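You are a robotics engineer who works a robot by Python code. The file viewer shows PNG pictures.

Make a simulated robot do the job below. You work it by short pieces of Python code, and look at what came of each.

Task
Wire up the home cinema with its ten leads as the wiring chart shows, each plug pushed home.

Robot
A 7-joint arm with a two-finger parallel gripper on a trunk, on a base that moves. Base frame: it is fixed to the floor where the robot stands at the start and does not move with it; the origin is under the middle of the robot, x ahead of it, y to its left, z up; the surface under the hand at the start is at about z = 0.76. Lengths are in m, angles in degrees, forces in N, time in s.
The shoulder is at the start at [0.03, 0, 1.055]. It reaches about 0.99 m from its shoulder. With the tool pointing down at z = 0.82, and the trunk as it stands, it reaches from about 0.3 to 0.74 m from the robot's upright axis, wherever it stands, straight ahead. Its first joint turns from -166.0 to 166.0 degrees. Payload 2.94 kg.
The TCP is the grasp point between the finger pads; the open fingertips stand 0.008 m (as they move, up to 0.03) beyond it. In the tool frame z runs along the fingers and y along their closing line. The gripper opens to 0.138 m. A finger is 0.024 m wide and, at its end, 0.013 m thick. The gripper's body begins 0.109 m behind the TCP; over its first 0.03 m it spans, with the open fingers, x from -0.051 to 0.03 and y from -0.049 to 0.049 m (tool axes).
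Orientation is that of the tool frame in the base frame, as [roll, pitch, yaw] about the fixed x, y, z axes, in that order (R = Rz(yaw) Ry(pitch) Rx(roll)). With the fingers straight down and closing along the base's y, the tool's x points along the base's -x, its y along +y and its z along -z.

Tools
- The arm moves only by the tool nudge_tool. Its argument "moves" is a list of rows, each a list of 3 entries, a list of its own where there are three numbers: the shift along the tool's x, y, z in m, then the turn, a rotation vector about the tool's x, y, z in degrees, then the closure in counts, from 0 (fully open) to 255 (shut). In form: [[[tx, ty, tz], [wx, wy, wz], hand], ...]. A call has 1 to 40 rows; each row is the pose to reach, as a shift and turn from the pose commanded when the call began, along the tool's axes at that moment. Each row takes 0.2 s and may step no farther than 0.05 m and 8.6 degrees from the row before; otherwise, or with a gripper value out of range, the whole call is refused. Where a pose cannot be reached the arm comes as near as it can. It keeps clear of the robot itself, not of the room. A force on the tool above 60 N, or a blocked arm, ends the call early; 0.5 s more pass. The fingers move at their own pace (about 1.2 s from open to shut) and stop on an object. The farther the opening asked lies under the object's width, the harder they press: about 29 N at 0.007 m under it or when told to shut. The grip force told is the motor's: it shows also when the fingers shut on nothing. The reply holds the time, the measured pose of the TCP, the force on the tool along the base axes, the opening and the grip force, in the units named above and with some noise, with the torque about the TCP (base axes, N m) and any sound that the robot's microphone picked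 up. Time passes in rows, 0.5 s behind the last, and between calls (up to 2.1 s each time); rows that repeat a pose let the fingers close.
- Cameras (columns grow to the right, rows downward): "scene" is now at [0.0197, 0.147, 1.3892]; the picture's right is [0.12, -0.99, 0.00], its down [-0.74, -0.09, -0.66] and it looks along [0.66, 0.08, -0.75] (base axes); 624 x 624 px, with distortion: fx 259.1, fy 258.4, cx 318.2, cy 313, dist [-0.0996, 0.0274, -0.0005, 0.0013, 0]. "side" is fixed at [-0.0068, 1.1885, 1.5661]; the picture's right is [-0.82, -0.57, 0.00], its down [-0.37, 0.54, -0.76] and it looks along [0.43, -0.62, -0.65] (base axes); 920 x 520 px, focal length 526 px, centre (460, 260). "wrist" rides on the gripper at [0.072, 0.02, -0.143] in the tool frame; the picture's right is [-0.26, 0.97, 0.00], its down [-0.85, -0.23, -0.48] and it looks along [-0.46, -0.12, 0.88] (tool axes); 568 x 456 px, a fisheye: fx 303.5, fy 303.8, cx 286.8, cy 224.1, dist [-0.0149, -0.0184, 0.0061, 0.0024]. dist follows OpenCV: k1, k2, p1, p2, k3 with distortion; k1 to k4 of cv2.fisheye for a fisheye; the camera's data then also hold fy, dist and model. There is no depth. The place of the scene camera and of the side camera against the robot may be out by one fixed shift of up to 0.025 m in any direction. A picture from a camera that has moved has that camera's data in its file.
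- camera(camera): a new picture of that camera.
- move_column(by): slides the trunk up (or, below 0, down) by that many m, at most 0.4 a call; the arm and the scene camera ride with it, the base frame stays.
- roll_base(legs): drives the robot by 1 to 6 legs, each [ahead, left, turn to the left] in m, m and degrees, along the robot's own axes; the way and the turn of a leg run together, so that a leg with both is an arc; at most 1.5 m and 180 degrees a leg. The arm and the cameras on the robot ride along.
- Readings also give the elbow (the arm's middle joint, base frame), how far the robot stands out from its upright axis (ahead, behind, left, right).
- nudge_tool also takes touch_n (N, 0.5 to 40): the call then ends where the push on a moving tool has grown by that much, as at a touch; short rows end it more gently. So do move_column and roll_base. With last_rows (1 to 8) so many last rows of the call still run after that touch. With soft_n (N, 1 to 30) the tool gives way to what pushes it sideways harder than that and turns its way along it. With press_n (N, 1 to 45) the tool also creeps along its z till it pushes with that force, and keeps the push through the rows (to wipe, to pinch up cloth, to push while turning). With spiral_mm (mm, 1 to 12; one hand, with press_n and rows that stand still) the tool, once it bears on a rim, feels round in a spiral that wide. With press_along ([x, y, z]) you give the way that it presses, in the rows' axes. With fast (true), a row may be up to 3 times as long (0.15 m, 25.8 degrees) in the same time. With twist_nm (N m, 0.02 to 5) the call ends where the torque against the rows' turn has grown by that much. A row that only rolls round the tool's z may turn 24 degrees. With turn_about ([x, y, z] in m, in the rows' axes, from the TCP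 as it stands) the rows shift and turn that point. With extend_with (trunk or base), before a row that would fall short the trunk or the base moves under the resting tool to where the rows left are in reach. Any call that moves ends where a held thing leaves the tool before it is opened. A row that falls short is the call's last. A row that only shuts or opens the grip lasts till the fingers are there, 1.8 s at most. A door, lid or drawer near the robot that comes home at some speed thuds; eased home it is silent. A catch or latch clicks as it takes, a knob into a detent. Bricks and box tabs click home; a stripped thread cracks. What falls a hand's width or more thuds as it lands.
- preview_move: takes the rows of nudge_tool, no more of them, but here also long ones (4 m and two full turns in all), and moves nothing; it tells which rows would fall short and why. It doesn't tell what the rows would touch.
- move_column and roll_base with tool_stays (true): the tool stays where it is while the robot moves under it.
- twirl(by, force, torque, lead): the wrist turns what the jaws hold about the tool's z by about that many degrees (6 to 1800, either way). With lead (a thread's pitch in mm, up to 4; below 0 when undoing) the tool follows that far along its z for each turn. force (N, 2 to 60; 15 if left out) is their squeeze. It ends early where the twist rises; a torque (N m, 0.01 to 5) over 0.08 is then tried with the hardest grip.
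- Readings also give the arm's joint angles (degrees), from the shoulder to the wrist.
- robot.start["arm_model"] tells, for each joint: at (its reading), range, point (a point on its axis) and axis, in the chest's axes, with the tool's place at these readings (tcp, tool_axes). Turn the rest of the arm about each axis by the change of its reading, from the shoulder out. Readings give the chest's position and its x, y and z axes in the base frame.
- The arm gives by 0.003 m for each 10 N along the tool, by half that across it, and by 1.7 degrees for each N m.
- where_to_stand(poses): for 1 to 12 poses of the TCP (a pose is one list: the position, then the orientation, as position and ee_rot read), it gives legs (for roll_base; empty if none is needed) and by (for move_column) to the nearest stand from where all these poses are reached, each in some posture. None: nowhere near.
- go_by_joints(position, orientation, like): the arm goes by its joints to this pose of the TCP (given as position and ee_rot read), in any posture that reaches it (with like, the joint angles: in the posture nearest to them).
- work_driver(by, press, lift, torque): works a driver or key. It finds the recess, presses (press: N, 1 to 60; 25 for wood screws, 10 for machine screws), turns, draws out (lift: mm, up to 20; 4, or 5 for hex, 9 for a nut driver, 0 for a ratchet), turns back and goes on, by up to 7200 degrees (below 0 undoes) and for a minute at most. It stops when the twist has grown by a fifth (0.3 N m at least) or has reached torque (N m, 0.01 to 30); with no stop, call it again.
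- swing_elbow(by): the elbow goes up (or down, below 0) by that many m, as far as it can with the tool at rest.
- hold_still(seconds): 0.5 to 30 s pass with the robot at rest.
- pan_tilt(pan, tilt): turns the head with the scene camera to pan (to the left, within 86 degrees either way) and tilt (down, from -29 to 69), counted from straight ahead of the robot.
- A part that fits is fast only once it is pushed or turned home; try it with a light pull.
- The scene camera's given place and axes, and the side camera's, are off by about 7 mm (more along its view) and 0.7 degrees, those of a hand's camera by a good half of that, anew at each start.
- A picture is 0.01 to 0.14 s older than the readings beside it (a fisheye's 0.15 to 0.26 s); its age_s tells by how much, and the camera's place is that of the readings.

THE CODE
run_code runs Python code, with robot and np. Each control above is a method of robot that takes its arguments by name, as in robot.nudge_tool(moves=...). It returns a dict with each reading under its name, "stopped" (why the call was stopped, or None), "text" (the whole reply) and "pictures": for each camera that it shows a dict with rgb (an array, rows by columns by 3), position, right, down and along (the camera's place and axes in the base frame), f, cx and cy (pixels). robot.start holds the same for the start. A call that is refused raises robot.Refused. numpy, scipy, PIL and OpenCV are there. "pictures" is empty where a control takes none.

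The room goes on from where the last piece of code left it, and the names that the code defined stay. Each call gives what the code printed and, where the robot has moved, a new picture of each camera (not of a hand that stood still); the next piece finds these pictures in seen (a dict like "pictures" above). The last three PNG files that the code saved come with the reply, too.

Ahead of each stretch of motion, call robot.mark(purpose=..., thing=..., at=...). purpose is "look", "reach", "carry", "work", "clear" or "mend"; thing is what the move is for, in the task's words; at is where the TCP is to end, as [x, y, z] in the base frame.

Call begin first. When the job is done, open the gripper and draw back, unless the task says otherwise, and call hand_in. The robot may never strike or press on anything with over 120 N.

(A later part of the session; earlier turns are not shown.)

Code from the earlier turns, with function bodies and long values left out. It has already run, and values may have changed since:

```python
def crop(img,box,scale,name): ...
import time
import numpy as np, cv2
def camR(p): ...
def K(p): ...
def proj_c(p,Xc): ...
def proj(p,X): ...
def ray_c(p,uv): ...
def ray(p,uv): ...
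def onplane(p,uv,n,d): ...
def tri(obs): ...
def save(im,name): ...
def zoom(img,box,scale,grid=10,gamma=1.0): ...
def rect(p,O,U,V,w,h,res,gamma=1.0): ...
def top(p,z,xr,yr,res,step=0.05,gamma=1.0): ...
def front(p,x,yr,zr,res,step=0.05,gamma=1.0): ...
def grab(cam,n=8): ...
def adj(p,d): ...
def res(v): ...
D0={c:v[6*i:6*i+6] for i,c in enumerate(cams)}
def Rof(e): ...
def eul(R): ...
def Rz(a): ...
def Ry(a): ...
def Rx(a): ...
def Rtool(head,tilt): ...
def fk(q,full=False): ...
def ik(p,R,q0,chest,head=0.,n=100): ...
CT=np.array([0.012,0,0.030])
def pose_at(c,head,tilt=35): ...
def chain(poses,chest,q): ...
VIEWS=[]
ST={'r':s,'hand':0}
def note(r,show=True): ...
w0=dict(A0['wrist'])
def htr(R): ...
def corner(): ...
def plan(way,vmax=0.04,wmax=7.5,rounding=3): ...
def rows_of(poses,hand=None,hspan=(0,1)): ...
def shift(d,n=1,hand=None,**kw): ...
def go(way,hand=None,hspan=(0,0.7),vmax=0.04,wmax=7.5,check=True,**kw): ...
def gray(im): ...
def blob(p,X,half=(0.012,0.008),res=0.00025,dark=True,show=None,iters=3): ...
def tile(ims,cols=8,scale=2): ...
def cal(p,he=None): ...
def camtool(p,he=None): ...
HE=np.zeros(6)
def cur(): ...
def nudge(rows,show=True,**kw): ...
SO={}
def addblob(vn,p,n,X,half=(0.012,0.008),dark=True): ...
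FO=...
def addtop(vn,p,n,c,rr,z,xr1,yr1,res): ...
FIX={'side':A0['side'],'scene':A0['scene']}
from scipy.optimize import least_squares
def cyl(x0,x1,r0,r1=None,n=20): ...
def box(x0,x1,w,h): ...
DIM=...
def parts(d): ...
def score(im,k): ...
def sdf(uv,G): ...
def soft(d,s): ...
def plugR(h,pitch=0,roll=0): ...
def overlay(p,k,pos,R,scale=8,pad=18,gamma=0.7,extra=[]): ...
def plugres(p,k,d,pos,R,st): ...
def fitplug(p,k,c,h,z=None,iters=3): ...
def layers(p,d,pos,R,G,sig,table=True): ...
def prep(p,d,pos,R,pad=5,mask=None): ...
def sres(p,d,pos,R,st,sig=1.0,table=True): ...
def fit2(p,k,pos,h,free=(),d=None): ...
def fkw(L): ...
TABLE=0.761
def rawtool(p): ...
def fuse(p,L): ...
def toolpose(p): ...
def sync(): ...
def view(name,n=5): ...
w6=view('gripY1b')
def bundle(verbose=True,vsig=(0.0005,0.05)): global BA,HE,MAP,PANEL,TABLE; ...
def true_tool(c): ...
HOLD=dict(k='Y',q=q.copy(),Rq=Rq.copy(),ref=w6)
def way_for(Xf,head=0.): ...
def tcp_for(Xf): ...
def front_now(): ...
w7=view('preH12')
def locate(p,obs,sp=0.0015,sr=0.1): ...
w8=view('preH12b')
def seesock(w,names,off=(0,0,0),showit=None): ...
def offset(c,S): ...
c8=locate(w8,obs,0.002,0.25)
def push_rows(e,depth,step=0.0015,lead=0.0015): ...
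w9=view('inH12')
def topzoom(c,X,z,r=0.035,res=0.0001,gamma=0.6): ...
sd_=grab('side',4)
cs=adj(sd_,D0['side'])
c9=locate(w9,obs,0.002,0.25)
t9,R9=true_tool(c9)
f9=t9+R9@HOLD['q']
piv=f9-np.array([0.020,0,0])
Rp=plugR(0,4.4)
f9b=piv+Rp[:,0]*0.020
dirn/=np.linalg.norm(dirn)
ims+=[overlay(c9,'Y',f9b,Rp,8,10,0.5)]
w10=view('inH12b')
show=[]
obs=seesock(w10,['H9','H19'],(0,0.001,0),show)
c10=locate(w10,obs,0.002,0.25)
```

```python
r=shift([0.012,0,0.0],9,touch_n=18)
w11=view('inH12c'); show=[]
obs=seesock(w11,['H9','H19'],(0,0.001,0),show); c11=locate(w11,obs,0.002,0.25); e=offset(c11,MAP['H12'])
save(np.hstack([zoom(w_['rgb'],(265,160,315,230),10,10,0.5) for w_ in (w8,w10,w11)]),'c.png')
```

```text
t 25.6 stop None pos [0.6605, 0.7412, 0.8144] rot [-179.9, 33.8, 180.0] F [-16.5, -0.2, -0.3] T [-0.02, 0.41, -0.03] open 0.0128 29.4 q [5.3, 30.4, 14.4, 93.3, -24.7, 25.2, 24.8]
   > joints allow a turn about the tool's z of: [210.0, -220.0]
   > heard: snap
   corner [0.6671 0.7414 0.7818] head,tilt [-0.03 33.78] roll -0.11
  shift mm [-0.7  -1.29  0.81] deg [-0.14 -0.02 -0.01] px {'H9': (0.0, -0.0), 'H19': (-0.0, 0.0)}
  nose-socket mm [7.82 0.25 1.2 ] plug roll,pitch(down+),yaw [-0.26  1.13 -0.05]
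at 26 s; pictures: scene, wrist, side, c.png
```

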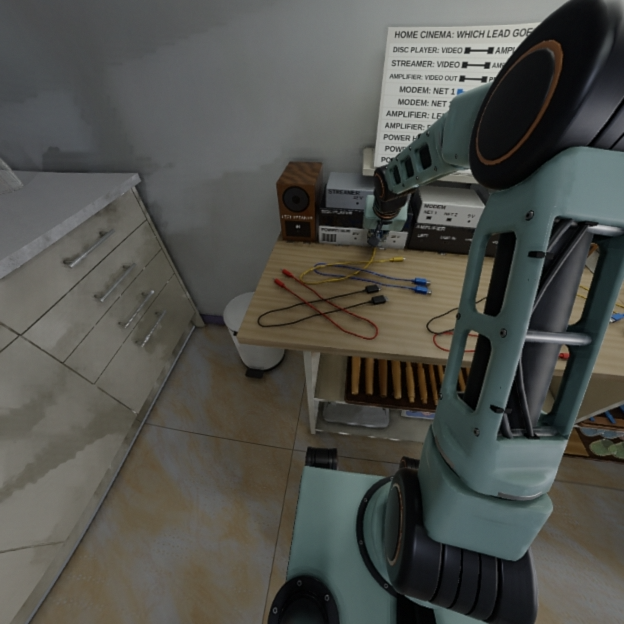

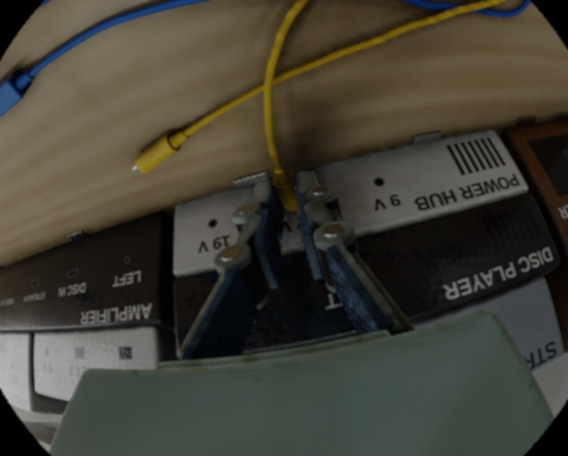

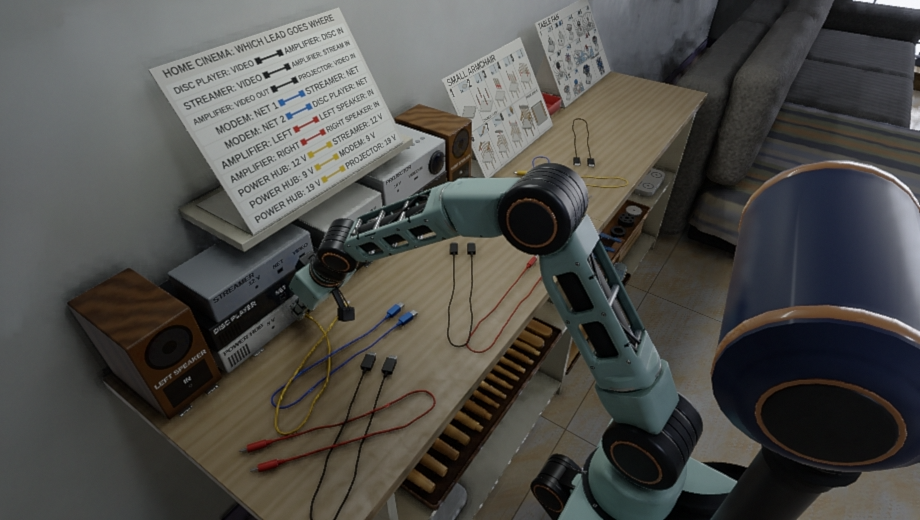

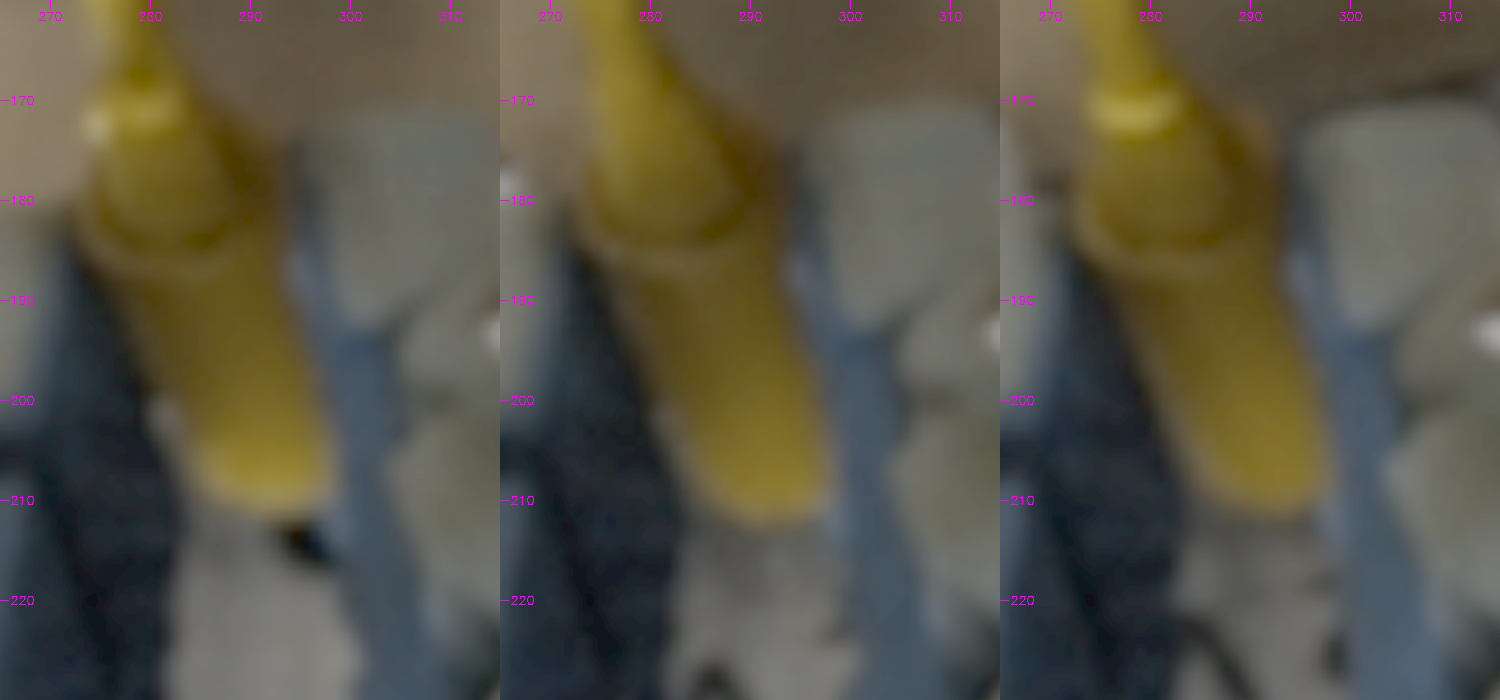

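```python
for vn,ob in (('inH12c',obs),):
    for n,uv in ob.items(): SO[(vn,n)]=uv
r=shift([-0.0095,0,0.0],3)
w12=view('pullH12',3)
obs=seesock(w12,['H9','H19'],(0,0.001,0)); c12=locate(w12,obs,0.002,0.25); e=offset(c12,MAP['H12'])
for n,uv in obs.items(): SO[('pullH12',n)]=uv
save(np.hstack([zoom(w_['rgb'],(265,160,315,230),10,10,0.5) for w_ in (w8,w11,w12)]),'c.png')
```

```text
t 26.4 stop None pos [0.6601, 0.7412, 0.8141] rot [180.0, 34.7, -179.9] F [0.4, -0.3, -2.6] T [-0.02, 0.03, -0.04] open 0.0128 28.4 q [4.9, 29.7, 13.7, 94.7, -25.2, 23.3, 25.6]
   > joints allow a turn about the tool's z of: [210.0, -230.0]
   corner [0.6673 0.7415 0.7817] head,tilt [ 0.08 34.75] roll -0.01
  shift mm [-0.74 -1.51  0.43] deg [-0.12 -0.   -0.03] px {'H9': (0.0, -0.0), 'H19': (-0.0, 0.0)}
  nose-socket mm [7.82 0.17 1.21] plug roll,pitch(down+),yaw [-0.14  0.17  0.05]
at 26 s; pictures: scene, wrist, side, c.png
```

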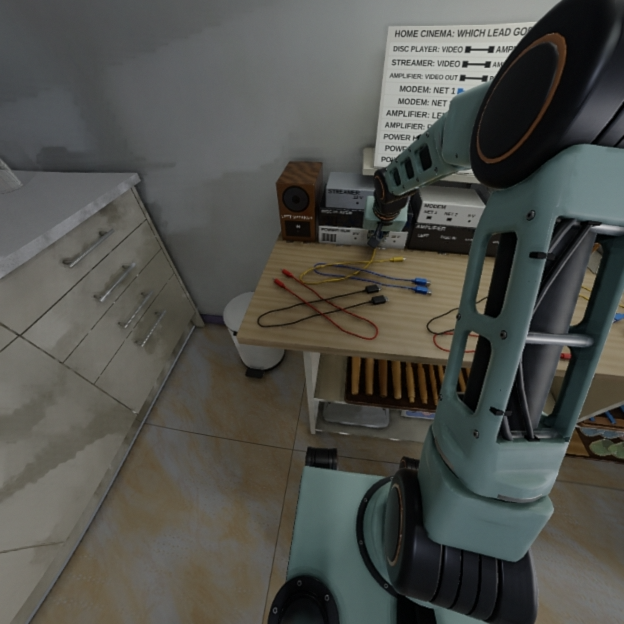

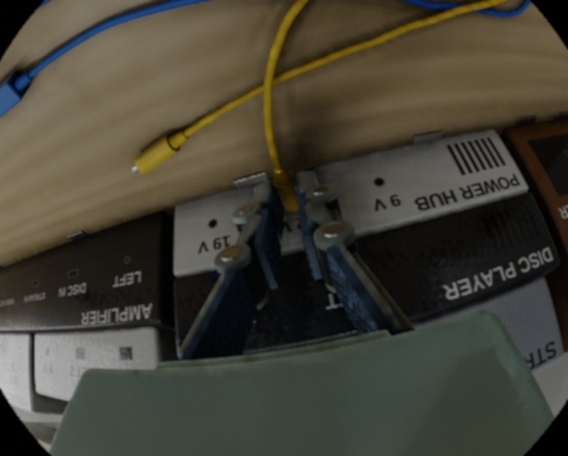

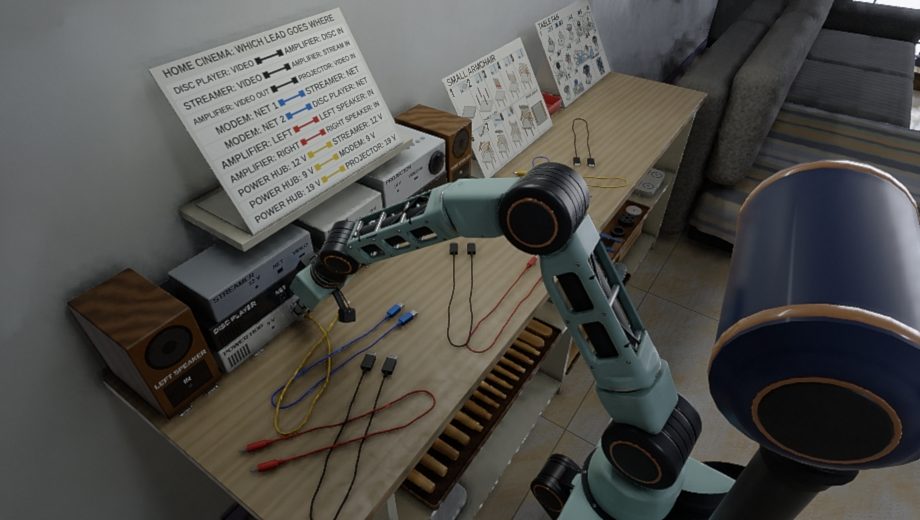

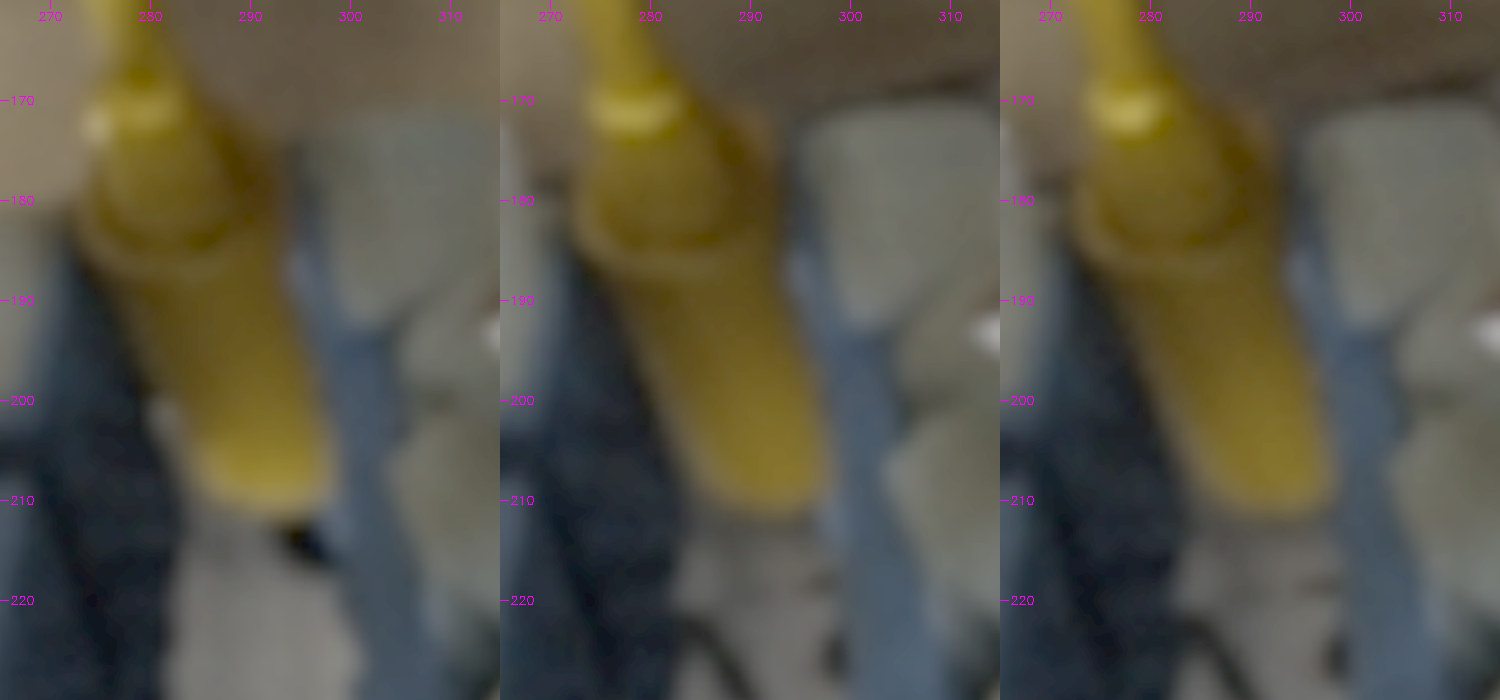

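```python
r=shift([-0.0025,0,-0.0005],1)
w13=view('pullH12b',3)
obs=seesock(w13,['H9','H19'],(0,0.001,0)); c13=locate(w13,obs,0.002,0.25); e=offset(c13,MAP['H12'])
```

```text
t 26.8 stop None pos [0.6603, 0.7408, 0.814] rot [179.9, 35.2, -179.9] F [6.2, -0.8, -1.5] T [-0.03, -0.19, 0.03] open 0.0128 29.0 q [4.6, 29.3, 13.2, 95.4, -25.5, 22.4, 26.1]
   > joints allow a turn about the tool's z of: [210.0, -230.0]
   corner [0.6668 0.7409 0.7823] head,tilt [ 0.04 35.22] roll 0.00
  shift mm [-0.24 -0.99 -0.11] deg [-0.12  0.01 -0.  ] px {'H9': (-0.0, -0.0), 'H19': (0.0, 0.0)}
  nose-socket mm [7.8  0.18 1.54] plug roll,pitch(down+),yaw [-0.14 -0.27  0.04]
at 27 s; pictures: scene, wrist, side
```

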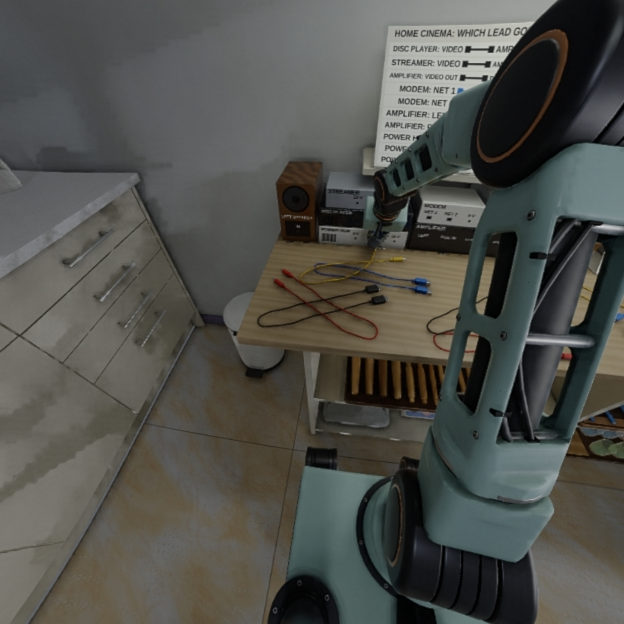

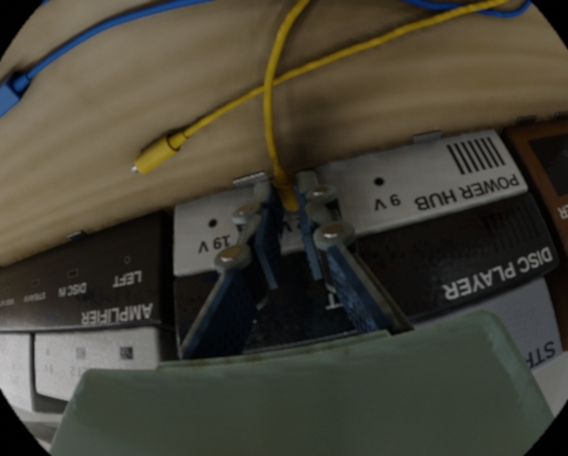

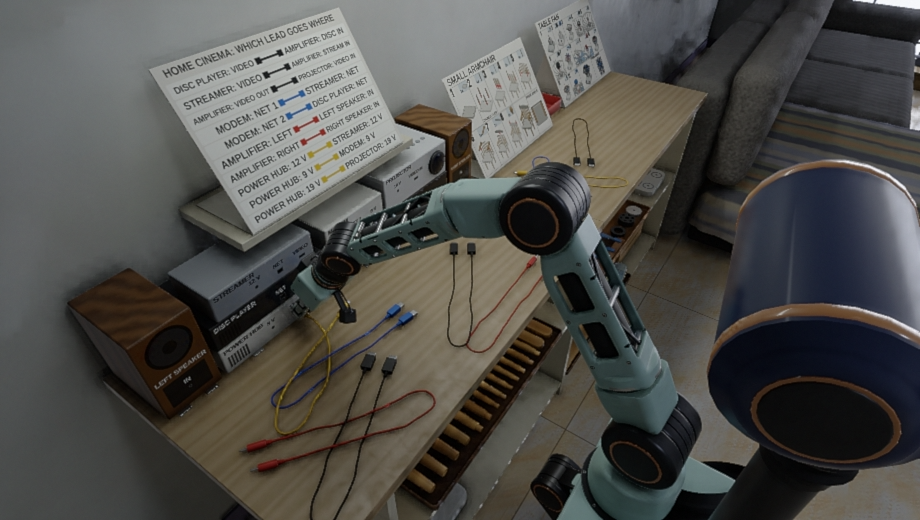

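```python
uQ=proj(camtool(w6),HOLD['q']); Q0=HOLD['q'].copy()
def bundle(verbose=True,vsig=(0.0009,0.12)):
    global HE,MAP,BA,TABLE,PANEL
    VW={v_['name']:v_ for v_ in VIEWS}
    cnt={}
    for (vn,n) in SO: cnt[n]=cnt.get(n,0)+1
    nm=[n for n in cnt if cnt[n]>=2 or n[0]!='p']
    vs=sorted({vn for vn,n in SO if vn in VW}); nv=len(vs); ns=max(VW[k]['stand'] for k in vs)+1
    base={**{k:adj(FIX[k],D0[k]) for k in FIX},**{k:cal(VW[k]) for k in vs}}
    X0=np.array([MAP[n] if n in MAP else (tri([(base[vn],uv) for (vn,m),uv in SO.items() if m==n])[0] if cnt[n]>1 else [onplane(base[vn],uv,[1,0,0],PANEL) for (vn,m),uv in SO.items() if m==n][0]) for n in nm])
    byv={vn:([nm.index(n) for (a,n) in SO if a==vn and n in nm],np.array([uv for (a,n),uv in SO.items() if a==vn and n in nm])) for vn in base}
    fine=('preY1b','atY1b','touchY1b','gripY1b')
    sig={vn:np.array([((0.3 if vn in fine and nm[i][1]!='K' else 1.0) if nm[i][0]=='p' else 0.2) for i in byv[vn][0]])[:,None] for vn in base}
    isp=np.array([n[0]=='p' for n in nm]); o1=22+6*nv; o2=o1+3*ns; o3=o2+4
    def vcam(v,i):
        k=vs[i]; st=v[o1+3*VW[k]['stand']:o1+3*VW[k]['stand']+3]
        return adj(cal(VW[k],v[:6]),v[22+6*i:28+6*i]+np.r_[st[0],st[1],0,0,0,st[2]])
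    def res(v):
        he=v[:6]; X=v[o3:].reshape(-1,3); out=[]; Q=v[o2:o2+3]; ex=v[o2+3]
        C={'side':adj(FIX['side'],v[6:12]),'scene':adj(FIX['scene'],v[12:18])}
        for i,k in enumerate(vs): C[k]=vcam(v,i)
        for vn in C: out.append(((proj(C[vn],X[byv[vn][0]])-byv[vn][1])/sig[vn]).ravel())
        ct=camtool(w0,he); Rct=camR(ct)
        W=lambda k,P_:C[k]['position']+camR(C[k])@(Rct.T@(np.asarray(P_)-ct['position']))
        for uv,x,y,k in FO: out.append((proj(ct,[x,y+np.sign(y)*ex,v[18] if k=='o' else v[19]])-uv)/0.8)
        out+= [he[:3]/0.003,he[3:]/np.radians(0.35),v[6:9]/0.015,v[9:12]/0.012,v[12:15]/0.015,v[15:18]/0.012,[(v[18]-0.008)/0.0005,(v[19]-0.029)/0.002,ex/0.001]]
        out.append([(W('touchY1b',[0.012,0,v[19]+0.0002])[2]-v[20])/0.0005])
        out+=[(proj(ct,Q)-uQ)/0.3,[Q[1]/0.0003,(W('gripY1b',Q)[2]-v[20]-0.006)/0.0002],(W('pullH12',Q)-X[nm.index('H12')])[1:]/0.0002]
        out.append((X[isp,2]-v[20]-0.006)/0.0005); out.append((X[~isp,0]-v[21])/0.0003)
        d=v[22:o1].reshape(-1,6); out+=[(d[:,:3]/vsig[0]).ravel(),(d[:,3:]/np.radians(vsig[1])).ravel()]
        st=v[o1:o2].reshape(-1,3); sg=np.tile([0.002,0.002,0.001],(ns,1)); sg[1]=1e-5; out.append((st/sg).ravel())
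        res.W=W
        return np.concatenate(out)
    sol=least_squares(res,np.r_[HE,D0['side'],D0['scene'],0.008,0.029,TABLE,PANEL,np.zeros(6*nv+3*ns),Q0,0,X0.ravel()],loss='soft_l1',x_scale=0.001,max_nfev=25)
    v=sol.x; sd=np.sqrt(np.diag(np.linalg.inv(sol.jac.T@sol.jac))); res(v); Q=v[o2:o2+3]
    HE=v[:6].copy(); D0['side']=v[6:12].copy(); D0['scene']=v[12:18].copy()
    MAP.update(dict(zip(nm,v[o3:].reshape(-1,3)))); SD=dict(zip(nm,sd[o3:].reshape(-1,3)))
    BA=dict(tip=v[19],table=v[20],panel=v[21],cams={k:vcam(v,i) for i,k in enumerate(vs)},stand=v[o1:o2].reshape(-1,3),Q=Q); TABLE=v[20]; PANEL=v[21]
    print('HE',HE[:3]*1e3,np.degrees(HE[3:]),'sd',sd[:3]*1e3,np.degrees(sd[3:6])); print('tips,table,panel',v[18:22],sd[18:22],'rms',np.sqrt(np.mean(sol.fun**2)),'stands',v[o1:o2])
    print('Q',Q,'ex',v[o2+3],'seat',(res.W('pullH12',Q)-MAP['H12'])*1e3,'grip h',(res.W('gripY1b',Q)[2]-TABLE)*1e3,'corner h',(res.W('gripY1b',CT)[2]-TABLE)*1e3)
    if verbose:
        for n in nm:
            if n[0]!='p': print(n,MAP[n],np.round(SD[n]*1e3,1))
        for i,k in enumerate(vs):
            e=proj(vcam(v,i),np.array([MAP[nm[j]] for j in byv[k][0]]))-byv[k][1]
            print(k,np.round(v[22+6*i:25+6*i]*1e3,2),np.round(np.degrees(v[25+6*i:28+6*i]),2),{nm[j]:tuple(float(x) for x in np.round(ee,1)) for j,ee in zip(byv[k][0],e) if np.abs(ee).max()>(0.25 if nm[j][0]!='p' else 1)})
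t=time.time(); bundle(); print(time.time()-t)
c12=BA['cams']['pullH12']
pos,hh,e_=fitplug(c12,'Y',(0.631,0.67),-76); pos,hh,e_,_=fit2(c12,'Y',pos,hh); print(pos,hh,e_)
```

```text
HE [ 0.4156 -0.4601 -4.7564] [ 0.3101 -0.3465  0.3546] sd [0.4695 0.4176 0.7169] [0.1071 0.1208 0.0971]
tips,table,panel [0.0079 0.0294 0.7597 0.6935] [0.0005 0.0008 0.0008 0.0006] rms 0.4657787829123199 stands [-0.0021 -0.0009 -0.0001  0.      0.     -0.    ]
Q [-0.0123 -0.      0.0406] ex 0.0008158228813990544 seat [ 0.3994 -0.0395  0.1506] grip h 5.8678008795025605 corner h 0.6050650272676483
S12 [0.6935 0.8062 0.9014] [0.7 0.6 0.8]
SNET [0.6935 0.7508 0.9015] [0.7 0.6 0.8]
SVID [0.6934 0.6957 0.9015] [0.6 0.6 0.7]
H9 [0.6934 0.8013 0.7867] [0.7 0.6 0.8]
H12 [0.6932 0.7406 0.7868] [0.7 0.5 0.7]
H19 [0.6934 0.6804 0.787 ] [0.6 0.6 0.7]
MN1 [0.6934 0.6001 0.8746] [0.6 0.7 0.7]
MN2 [0.6937 0.5429 0.8741] [0.7 0.8 0.7]
PVID [0.6935 0.331  0.8943] [0.7 1.1 1. ]
M9 [0.6936 0.486  0.8742] [0.7 1.  0.8]
P19 [0.6935 0.3994 0.8944] [0.7 1.1 1. ]
atY1b [ 0.37  0.28 -0.16] [ 0.    0.01 -0.  ] {}
gripY1b [-0.32  0.28 -0.2 ] [ 0.04 -0.03  0.01] {}
inH12c [ 0.22 -0.52  0.5 ] [-0.06 -0.03 -0.  ] {}
preH12 [-1.72  0.46  0.46] [-0.03 -0.03 -0.45] {}
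preY1b [0.25 0.21 0.64] [ 0.04  0.01 -0.01] {}
pullH12 [ 0.33 -0.69  0.04] [-0.05 -0.01 -0.03] {}
stand1 [ 0.43 -0.51 -0.21] [ 0.03 -0.09 -0.1 ] {}
stand1low [-0.    0.85 -0.59] [0.11 0.04 0.08] {}
start [-0.31 -0.17 -0.18] [ 0.04  0.03 -0.04] {'pY1b': (-1.2, 0.7), 'pB1a': (-1.2, -0.6)}
touchY1b [-0.06 -0.08 -0.19] [-0.02  0.02  0.03] {}
6.074124097824097
[0.6342 0.6564 0.7657] -75.15719637463589 7.604401869783146
at 27 s; pictures: none, as the robot has not moved
```

```python
OPEN={'Y':206,'R':206,'B':202,'K':192}
def release(thing,back=0.03,up=0.035,hand=None,side=0.):
    p,R=cur(); c=corner(); h,t=htr(R); hand=OPEN[HOLD['k']] if hand is None else hand
    way=[(c[0]-back,c[1]+side,c[2]+up,h,t)]
    robot.mark(purpose='clear',thing=thing,at=[float(x) for x in p+[-back,side,up]])
    rows=[[[0.,0.,0.],[0.,0.,0.],hand]]; ST['hand']=hand
    rows+=rows_of(plan(way,0.03))
    return nudge(rows)
def grip_corner(pos,h,back=0.0235): 
    g=np.array(pos)-Rz(h)[:,0]*back; return g
def reach(thing,pos,h,k,via=[],height=0.05,name=None):
    g=grip_corner(pos,h)
    robot.mark(purpose='reach',thing=thing,at=[float(x) for x in pose_at([g[0],g[1],TABLE],h)[0]])
    go(list(via)+[(g[0],g[1],TABLE+height,h,35)],OPEN[k])
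    return view(name or thing)
r=release('first yellow lead, plug in POWER HUB 12 V')
w14=view('outH12',4)
w15=reach('first yellow lead, second plug',pos,hh,'Y',via=[(0.615,0.70,0.83,-50,35)],name='preY1a')
c15=cal(w15); pos2,hh2,e_=fitplug(c15,'Y',pos-Rz(hh)[:,0]*0.015,hh); pos2,hh2,e_,_=fit2(c15,'Y',pos2,hh2); print(pos2,hh2,e_)
save(overlay(c15,'Y',pos2,plugR(hh2),8,30),'a.png')
save(front(cal(w14),PANEL,(0.58,0.92),(0.72,0.93),0.00025,0.02,0.6),'b.png')
```

```text
t 29.4 stop None pos [0.6263, 0.74, 0.8486] rot [-179.9, 34.8, 180.0] F [-0.3, 0.2, 0.1] T [0.0, -0.01, -0.01] open 0.0266 0.1 q [6.7, 22.3, 15.6, 100.1, -22.7, 25.1, 24.0]
   > joints allow a turn about the tool's z of: [210.0, -230.0]
   corner [0.6322 0.7409 0.8169] head,tilt [-0.02 34.83] roll -0.04
t 32.2 stop None pos [0.6258, 0.6865, 0.8397] rot [-180.0, 34.8, 104.9] F [0.7, -0.2, -0.5] T [0.01, -0.04, -0.02] open 0.0266 0.0 q [-20.5, 43.3, -12.6, 66.4, -27.7, 71.1, 96.0]
   > joints allow a turn about the tool's z of: [110.0, -280.0]
   corner [0.6275 0.6801 0.8087] head,tilt [-75.1   34.81] roll 0.00
[0.634  0.6565 0.7657] -75.81954740783712 5.525332747558608
at 32 s; pictures: scene, wrist, side, a.png, b.png
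```

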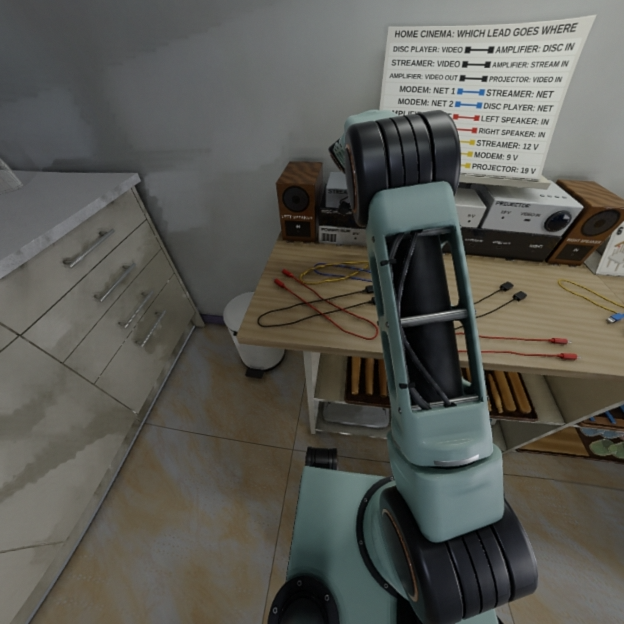

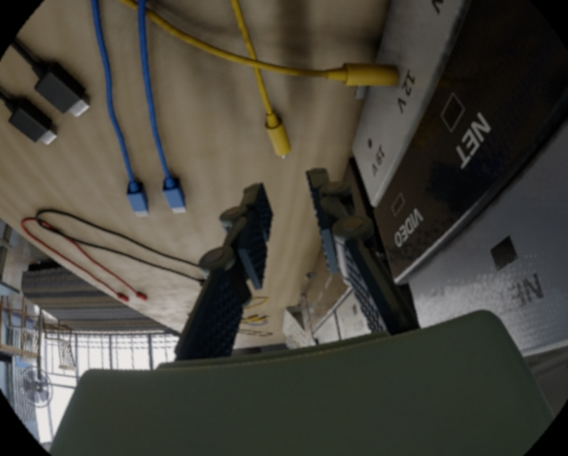

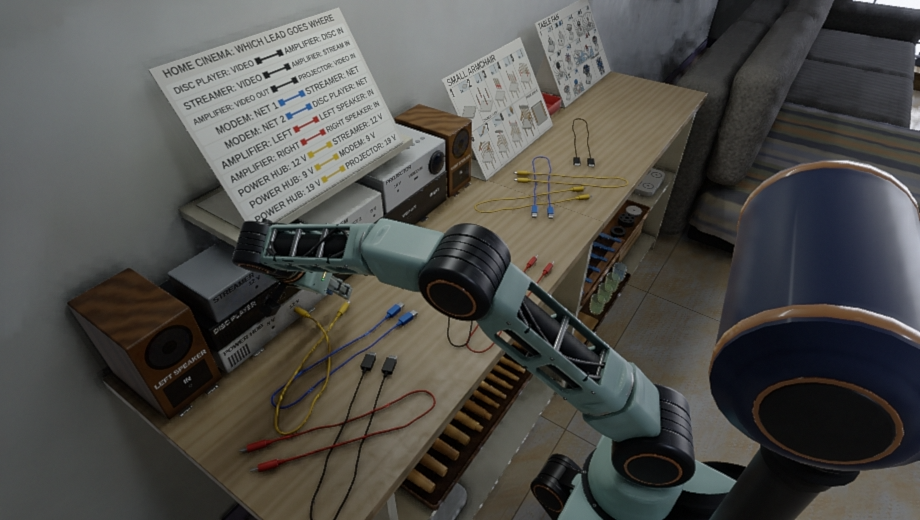

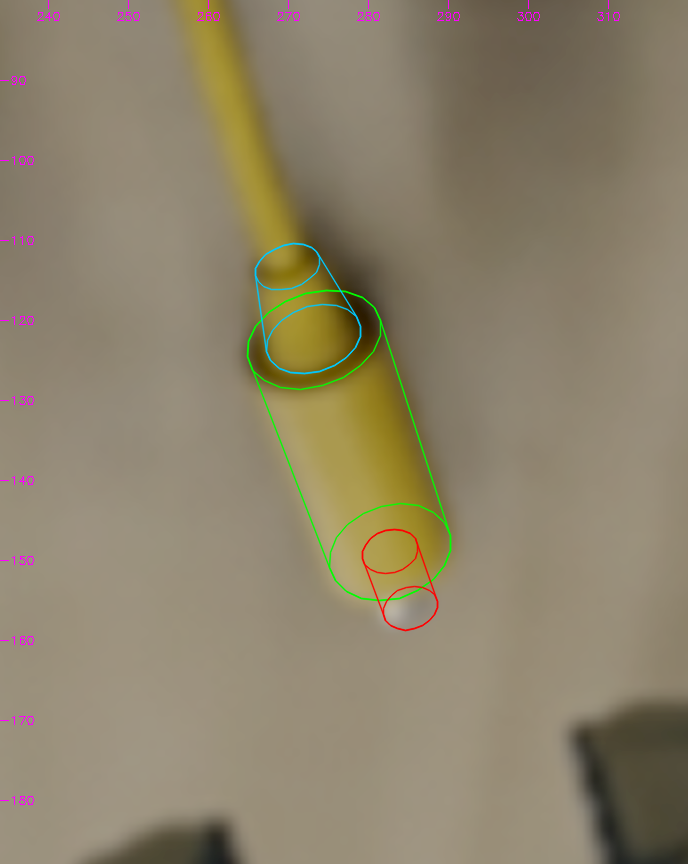

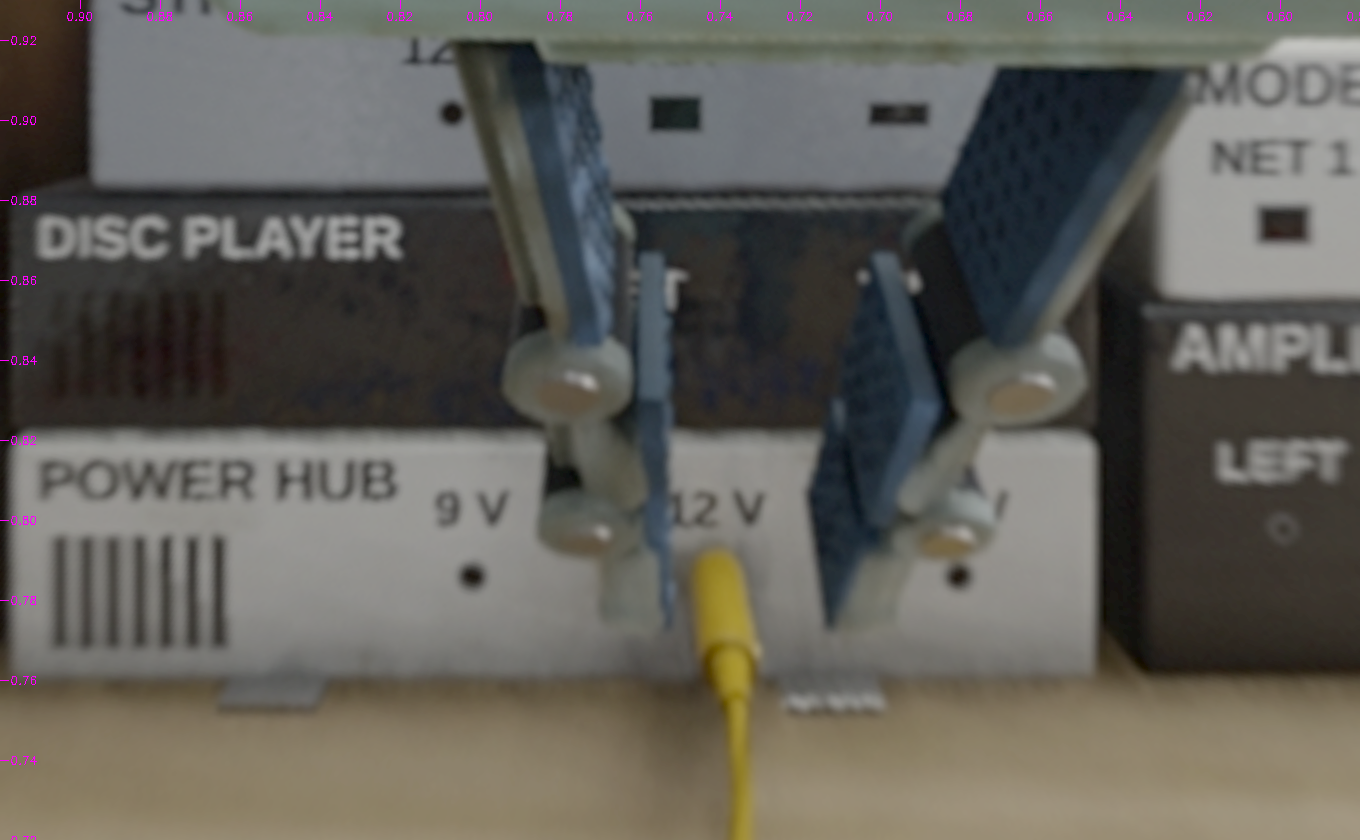

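```python
def finger_mask(ct,op,both=True):
    hs=[]
    for sg in ((1,-1) if both else (1,)):
        B=np.array([[x,sg*y,z] for x in (-0.0125,0.0125) for y in (op/2+0.0005,op/2+0.03) for z in (-0.05,0.030)]); hs.append(proj(ct,B))
    return lambda G: np.all([sdf(h,G)>1.0 for h in hs],0)
def fithand(w,q,Rq,free=('s',),k=None):
    k=k or HOLD['k']; d=DIM[k]; ct=camtool(w)
    def un(v):
        a=dict(zip(free,v)); R=Rq@Ry(-a.get('p',0)); piv=q-Rq[:,0]*0.02+Rq[:,0]*a.get('s',0)*1e-3+Rq[:,2]*a.get('z',0)*1e-3+Rq[:,1]*a.get('y',0)*1e-3
        return piv+R[:,0]*0.02,R
    v=np.zeros(len(free))+0.01
    for sig in (1.5,1.0):
        st=prep(ct,d,*un(v),pad=4,mask=finger_mask(ct,d['w']))
        sol=least_squares(lambda v:sres(ct,d,*un(v-50),st,sig,False),v+50,diff_step=1e-4,loss='soft_l1',f_scale=4,max_nfev=25); v=sol.x-50
    print('  in hand',dict(zip(free,np.round(v,2))),'rms %.1f'%np.sqrt(np.mean(sol.fun**2)))
    return un(v)
def grasp(pos,h,k,name,dz=-0.0012,back=0.0235):
    g=grip_corner(pos,h,back); z=TABLE+dz
    poses=plan([(g[0],g[1],z+0.022,h,35),(g[0],g[1],z+0.004,h,35)],0.022)
    poses+=[(poses[-1][0]-[0,0,a],poses[-1][1]) for a in (0.0028,0.004)]
    rows=rows_of(poses); rows.append([rows[-1][0],rows[-1][1],255])
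    r=nudge(rows); w=view(name,4)
    p,R=cur(); hh=htr(R)[0]; Rq=R.T@plugR(hh)
    q=CT+Rq[:,0]*back+Rq[:,2]*(DIM[k]['h']/2-0.0002); q[1]=0
    HOLD.clear(); HOLD.update(k=k,q=q,Rq=Rq,ref=w)
    q2,_=fithand(w,q,Rq); HOLD['q']=q2
    print('  corner is %.1f mm behind the front'%((q2-CT)@Rq[:,0]*1e3))
    save(overlay(camtool(w),k,q2,Rq,9,22,0.6),'g.png')
    return w
HOLD['q']=BA['Q'].copy()
for w_ in (w6,w7,w9,w12): fithand(w_,HOLD['q'],HOLD['Rq']); fithand(w_,HOLD['q'],HOLD['Rq'],('s','p'))
w16=grasp(pos2,hh2,'Y','gripY1a')
```

```text
in hand {'s': np.float64(0.05)} rms 13.5
  in hand {'s': np.float64(-5.32), 'p': np.float64(-15.26)} rms 10.5
  in hand {'s': np.float64(-0.43)} rms 13.6
  in hand {'s': np.float64(-1.34), 'p': np.float64(-16.69)} rms 7.0
  in hand {'s': np.float64(-9.54)} rms 7.1
  in hand {'s': np.float64(-3.5), 'p': np.float64(-2.2)} rms 7.7
  in hand {'s': np.float64(-10.76)} rms 7.5
  in hand {'s': np.float64(-11.31), 'p': np.float64(-2.07)} rms 7.5
t 34.7 stop None pos [0.6291, 0.6854, 0.7904] rot [180.0, 34.8, 104.1] F [-1.0, 0.0, 0.4] T [-0.02, 0.0, -0.02] open 0.0126 28.4 q [-20.8, 46.9, -13.2, 68.5, -27.6, 66.8, 99.6]
   > joints allow a turn about the tool's z of: [110.0, -290.0]
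   corner [0.6293 0.6791 0.7588] head,tilt [-76.03  34.84] roll -0.04
  in hand {'s': np.float64(1.03)} rms 11.2
  corner is 24.5 mm behind the front
at 35 s; pictures: scene, wrist, side, g.png
```

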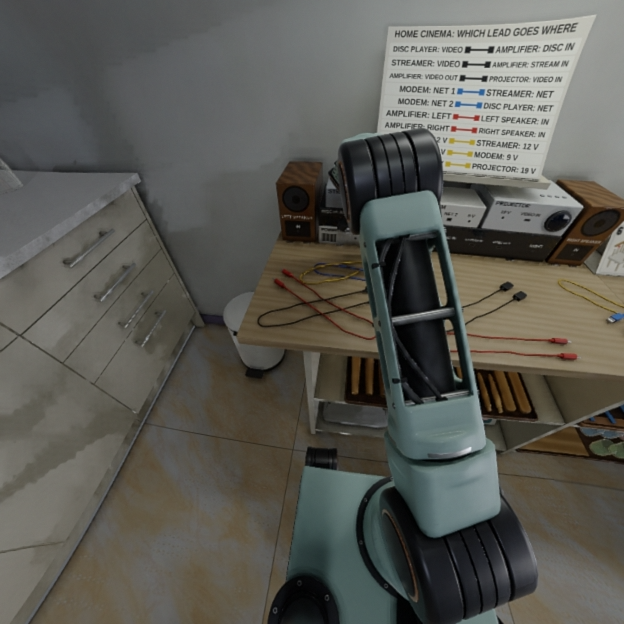

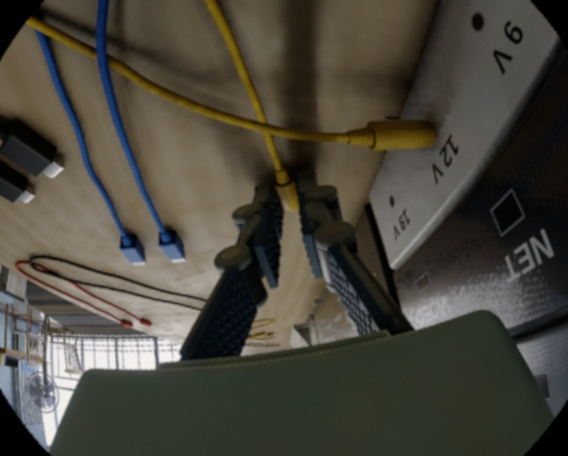

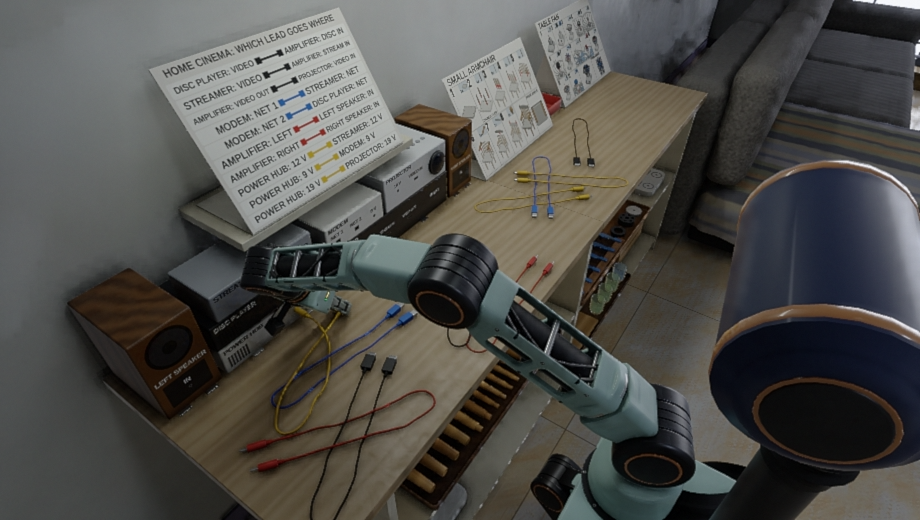

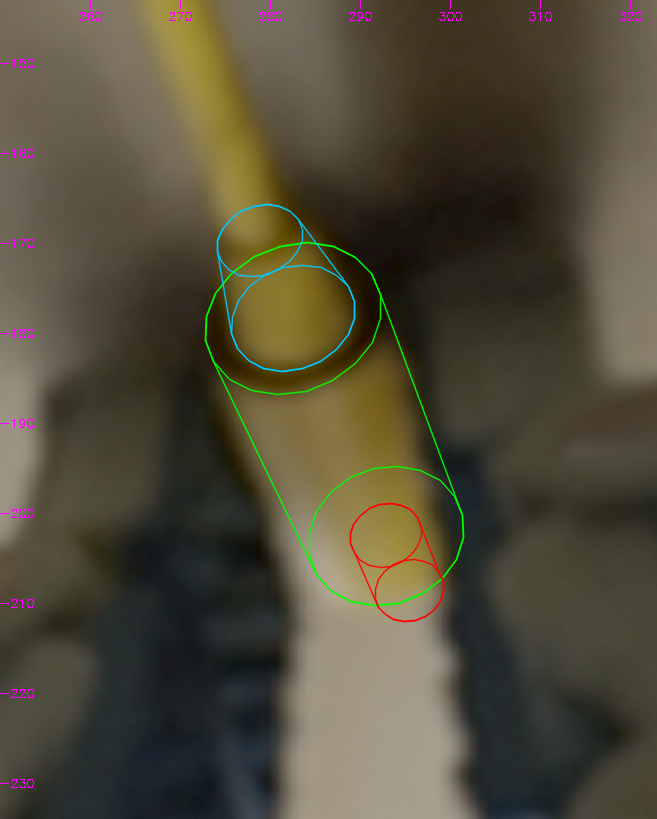

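```python
obs=seesock(w16,['H9','H19']); c16=locate(w16,obs,0.0015,0.12); t_,R_=true_tool(c16); print('corner over table mm',((t_+R_@CT)[2]-TABLE)*1e3,'axis over table',((t_+R_@HOLD['q'])[2]-TABLE)*1e3)
def carry(thing,S,via,name,stand=0.007,vmax=0.035,lift=0.04):
    d=DIM[HOLD['k']]; robot.mark(purpose='carry',thing=thing,at=tcp_for(S))
    c=corner(); h,t=htr(cur()[1]); pre=way_for(S+[-d['nl']-stand,0,0]); pre2=way_for(S+[-d['nl']-stand-0.028,0,0])
    poses=plan([(c[0],c[1],c[2]+lift,h,t)]+list(via)+[(pre2[0]-0.012,pre2[1],pre2[2])+pre2[3:],(pre2[0]+0.012,)+pre2[1:]],vmax)
    poses+=[(poses[-1][0]+[a,0,0],poses[-1][1]) for a in (0.011,0.016)]
    rows=rows_of(poses); pv=robot.preview_move(moves=rows)
    if 'every row is in reach' not in pv['text']: raise RuntimeError(pv['text'])
    r=nudge(rows); w=view(name); c_=cal(w); offset(c_,S)
    save(front(c_,PANEL,(S[1]-0.2,S[1]+0.17),(S[2]-0.07,S[2]+0.1),0.00027,0.02,0.6),'f.png')
    save(np.hstack([overlay(camtool(w_),HOLD['k'],HOLD['q'],HOLD['Rq'],9,20,0.55) for w_ in (HOLD['ref'],w)]),'g.png')
    return w
```

```text
shift mm [1.16 0.22 0.83] deg [ 0.06 -0.02 -0.06] px {'H9': (0.0, 0.0), 'H19': (-0.1, -0.0)}
corner over table mm -0.17489375939949703 axis over table 5.600892671425051
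at 35 s; pictures: none, as the robot has not moved
```

```python
HOLD['q']=HOLD['q']+HOLD['Rq'][:,2]*0.0003-HOLD['Rq'][:,0]*0.0005
w17=carry('first yellow lead, plug for STREAMER 12 V',MAP['S12'],[(0.585,0.72,0.86,-45,35),(0.585,0.79,0.897,-8,35)],'preS12')
```

```text
t 38.4 stop None pos [0.6455, 0.8051, 0.9276] rot [-179.6, 34.9, -179.6] F [-0.2, -0.4, -0.9] T [0.03, -0.03, 0.0] open 0.013 29.0 q [-7.6, 22.3, 7.0, 85.8, -16.7, 39.0, 23.2]
   > joints allow a turn about the tool's z of: [200.0, -220.0]
   corner [0.6524 0.8062 0.8955] head,tilt [ 0.23 34.93] roll -0.34
  nose-socket mm [-8.09  0.17  0.24] plug roll,pitch(down+),yaw [-0.3  -0.09  0.23]
at 38 s; pictures: scene, wrist, side, f.png, g.png
```

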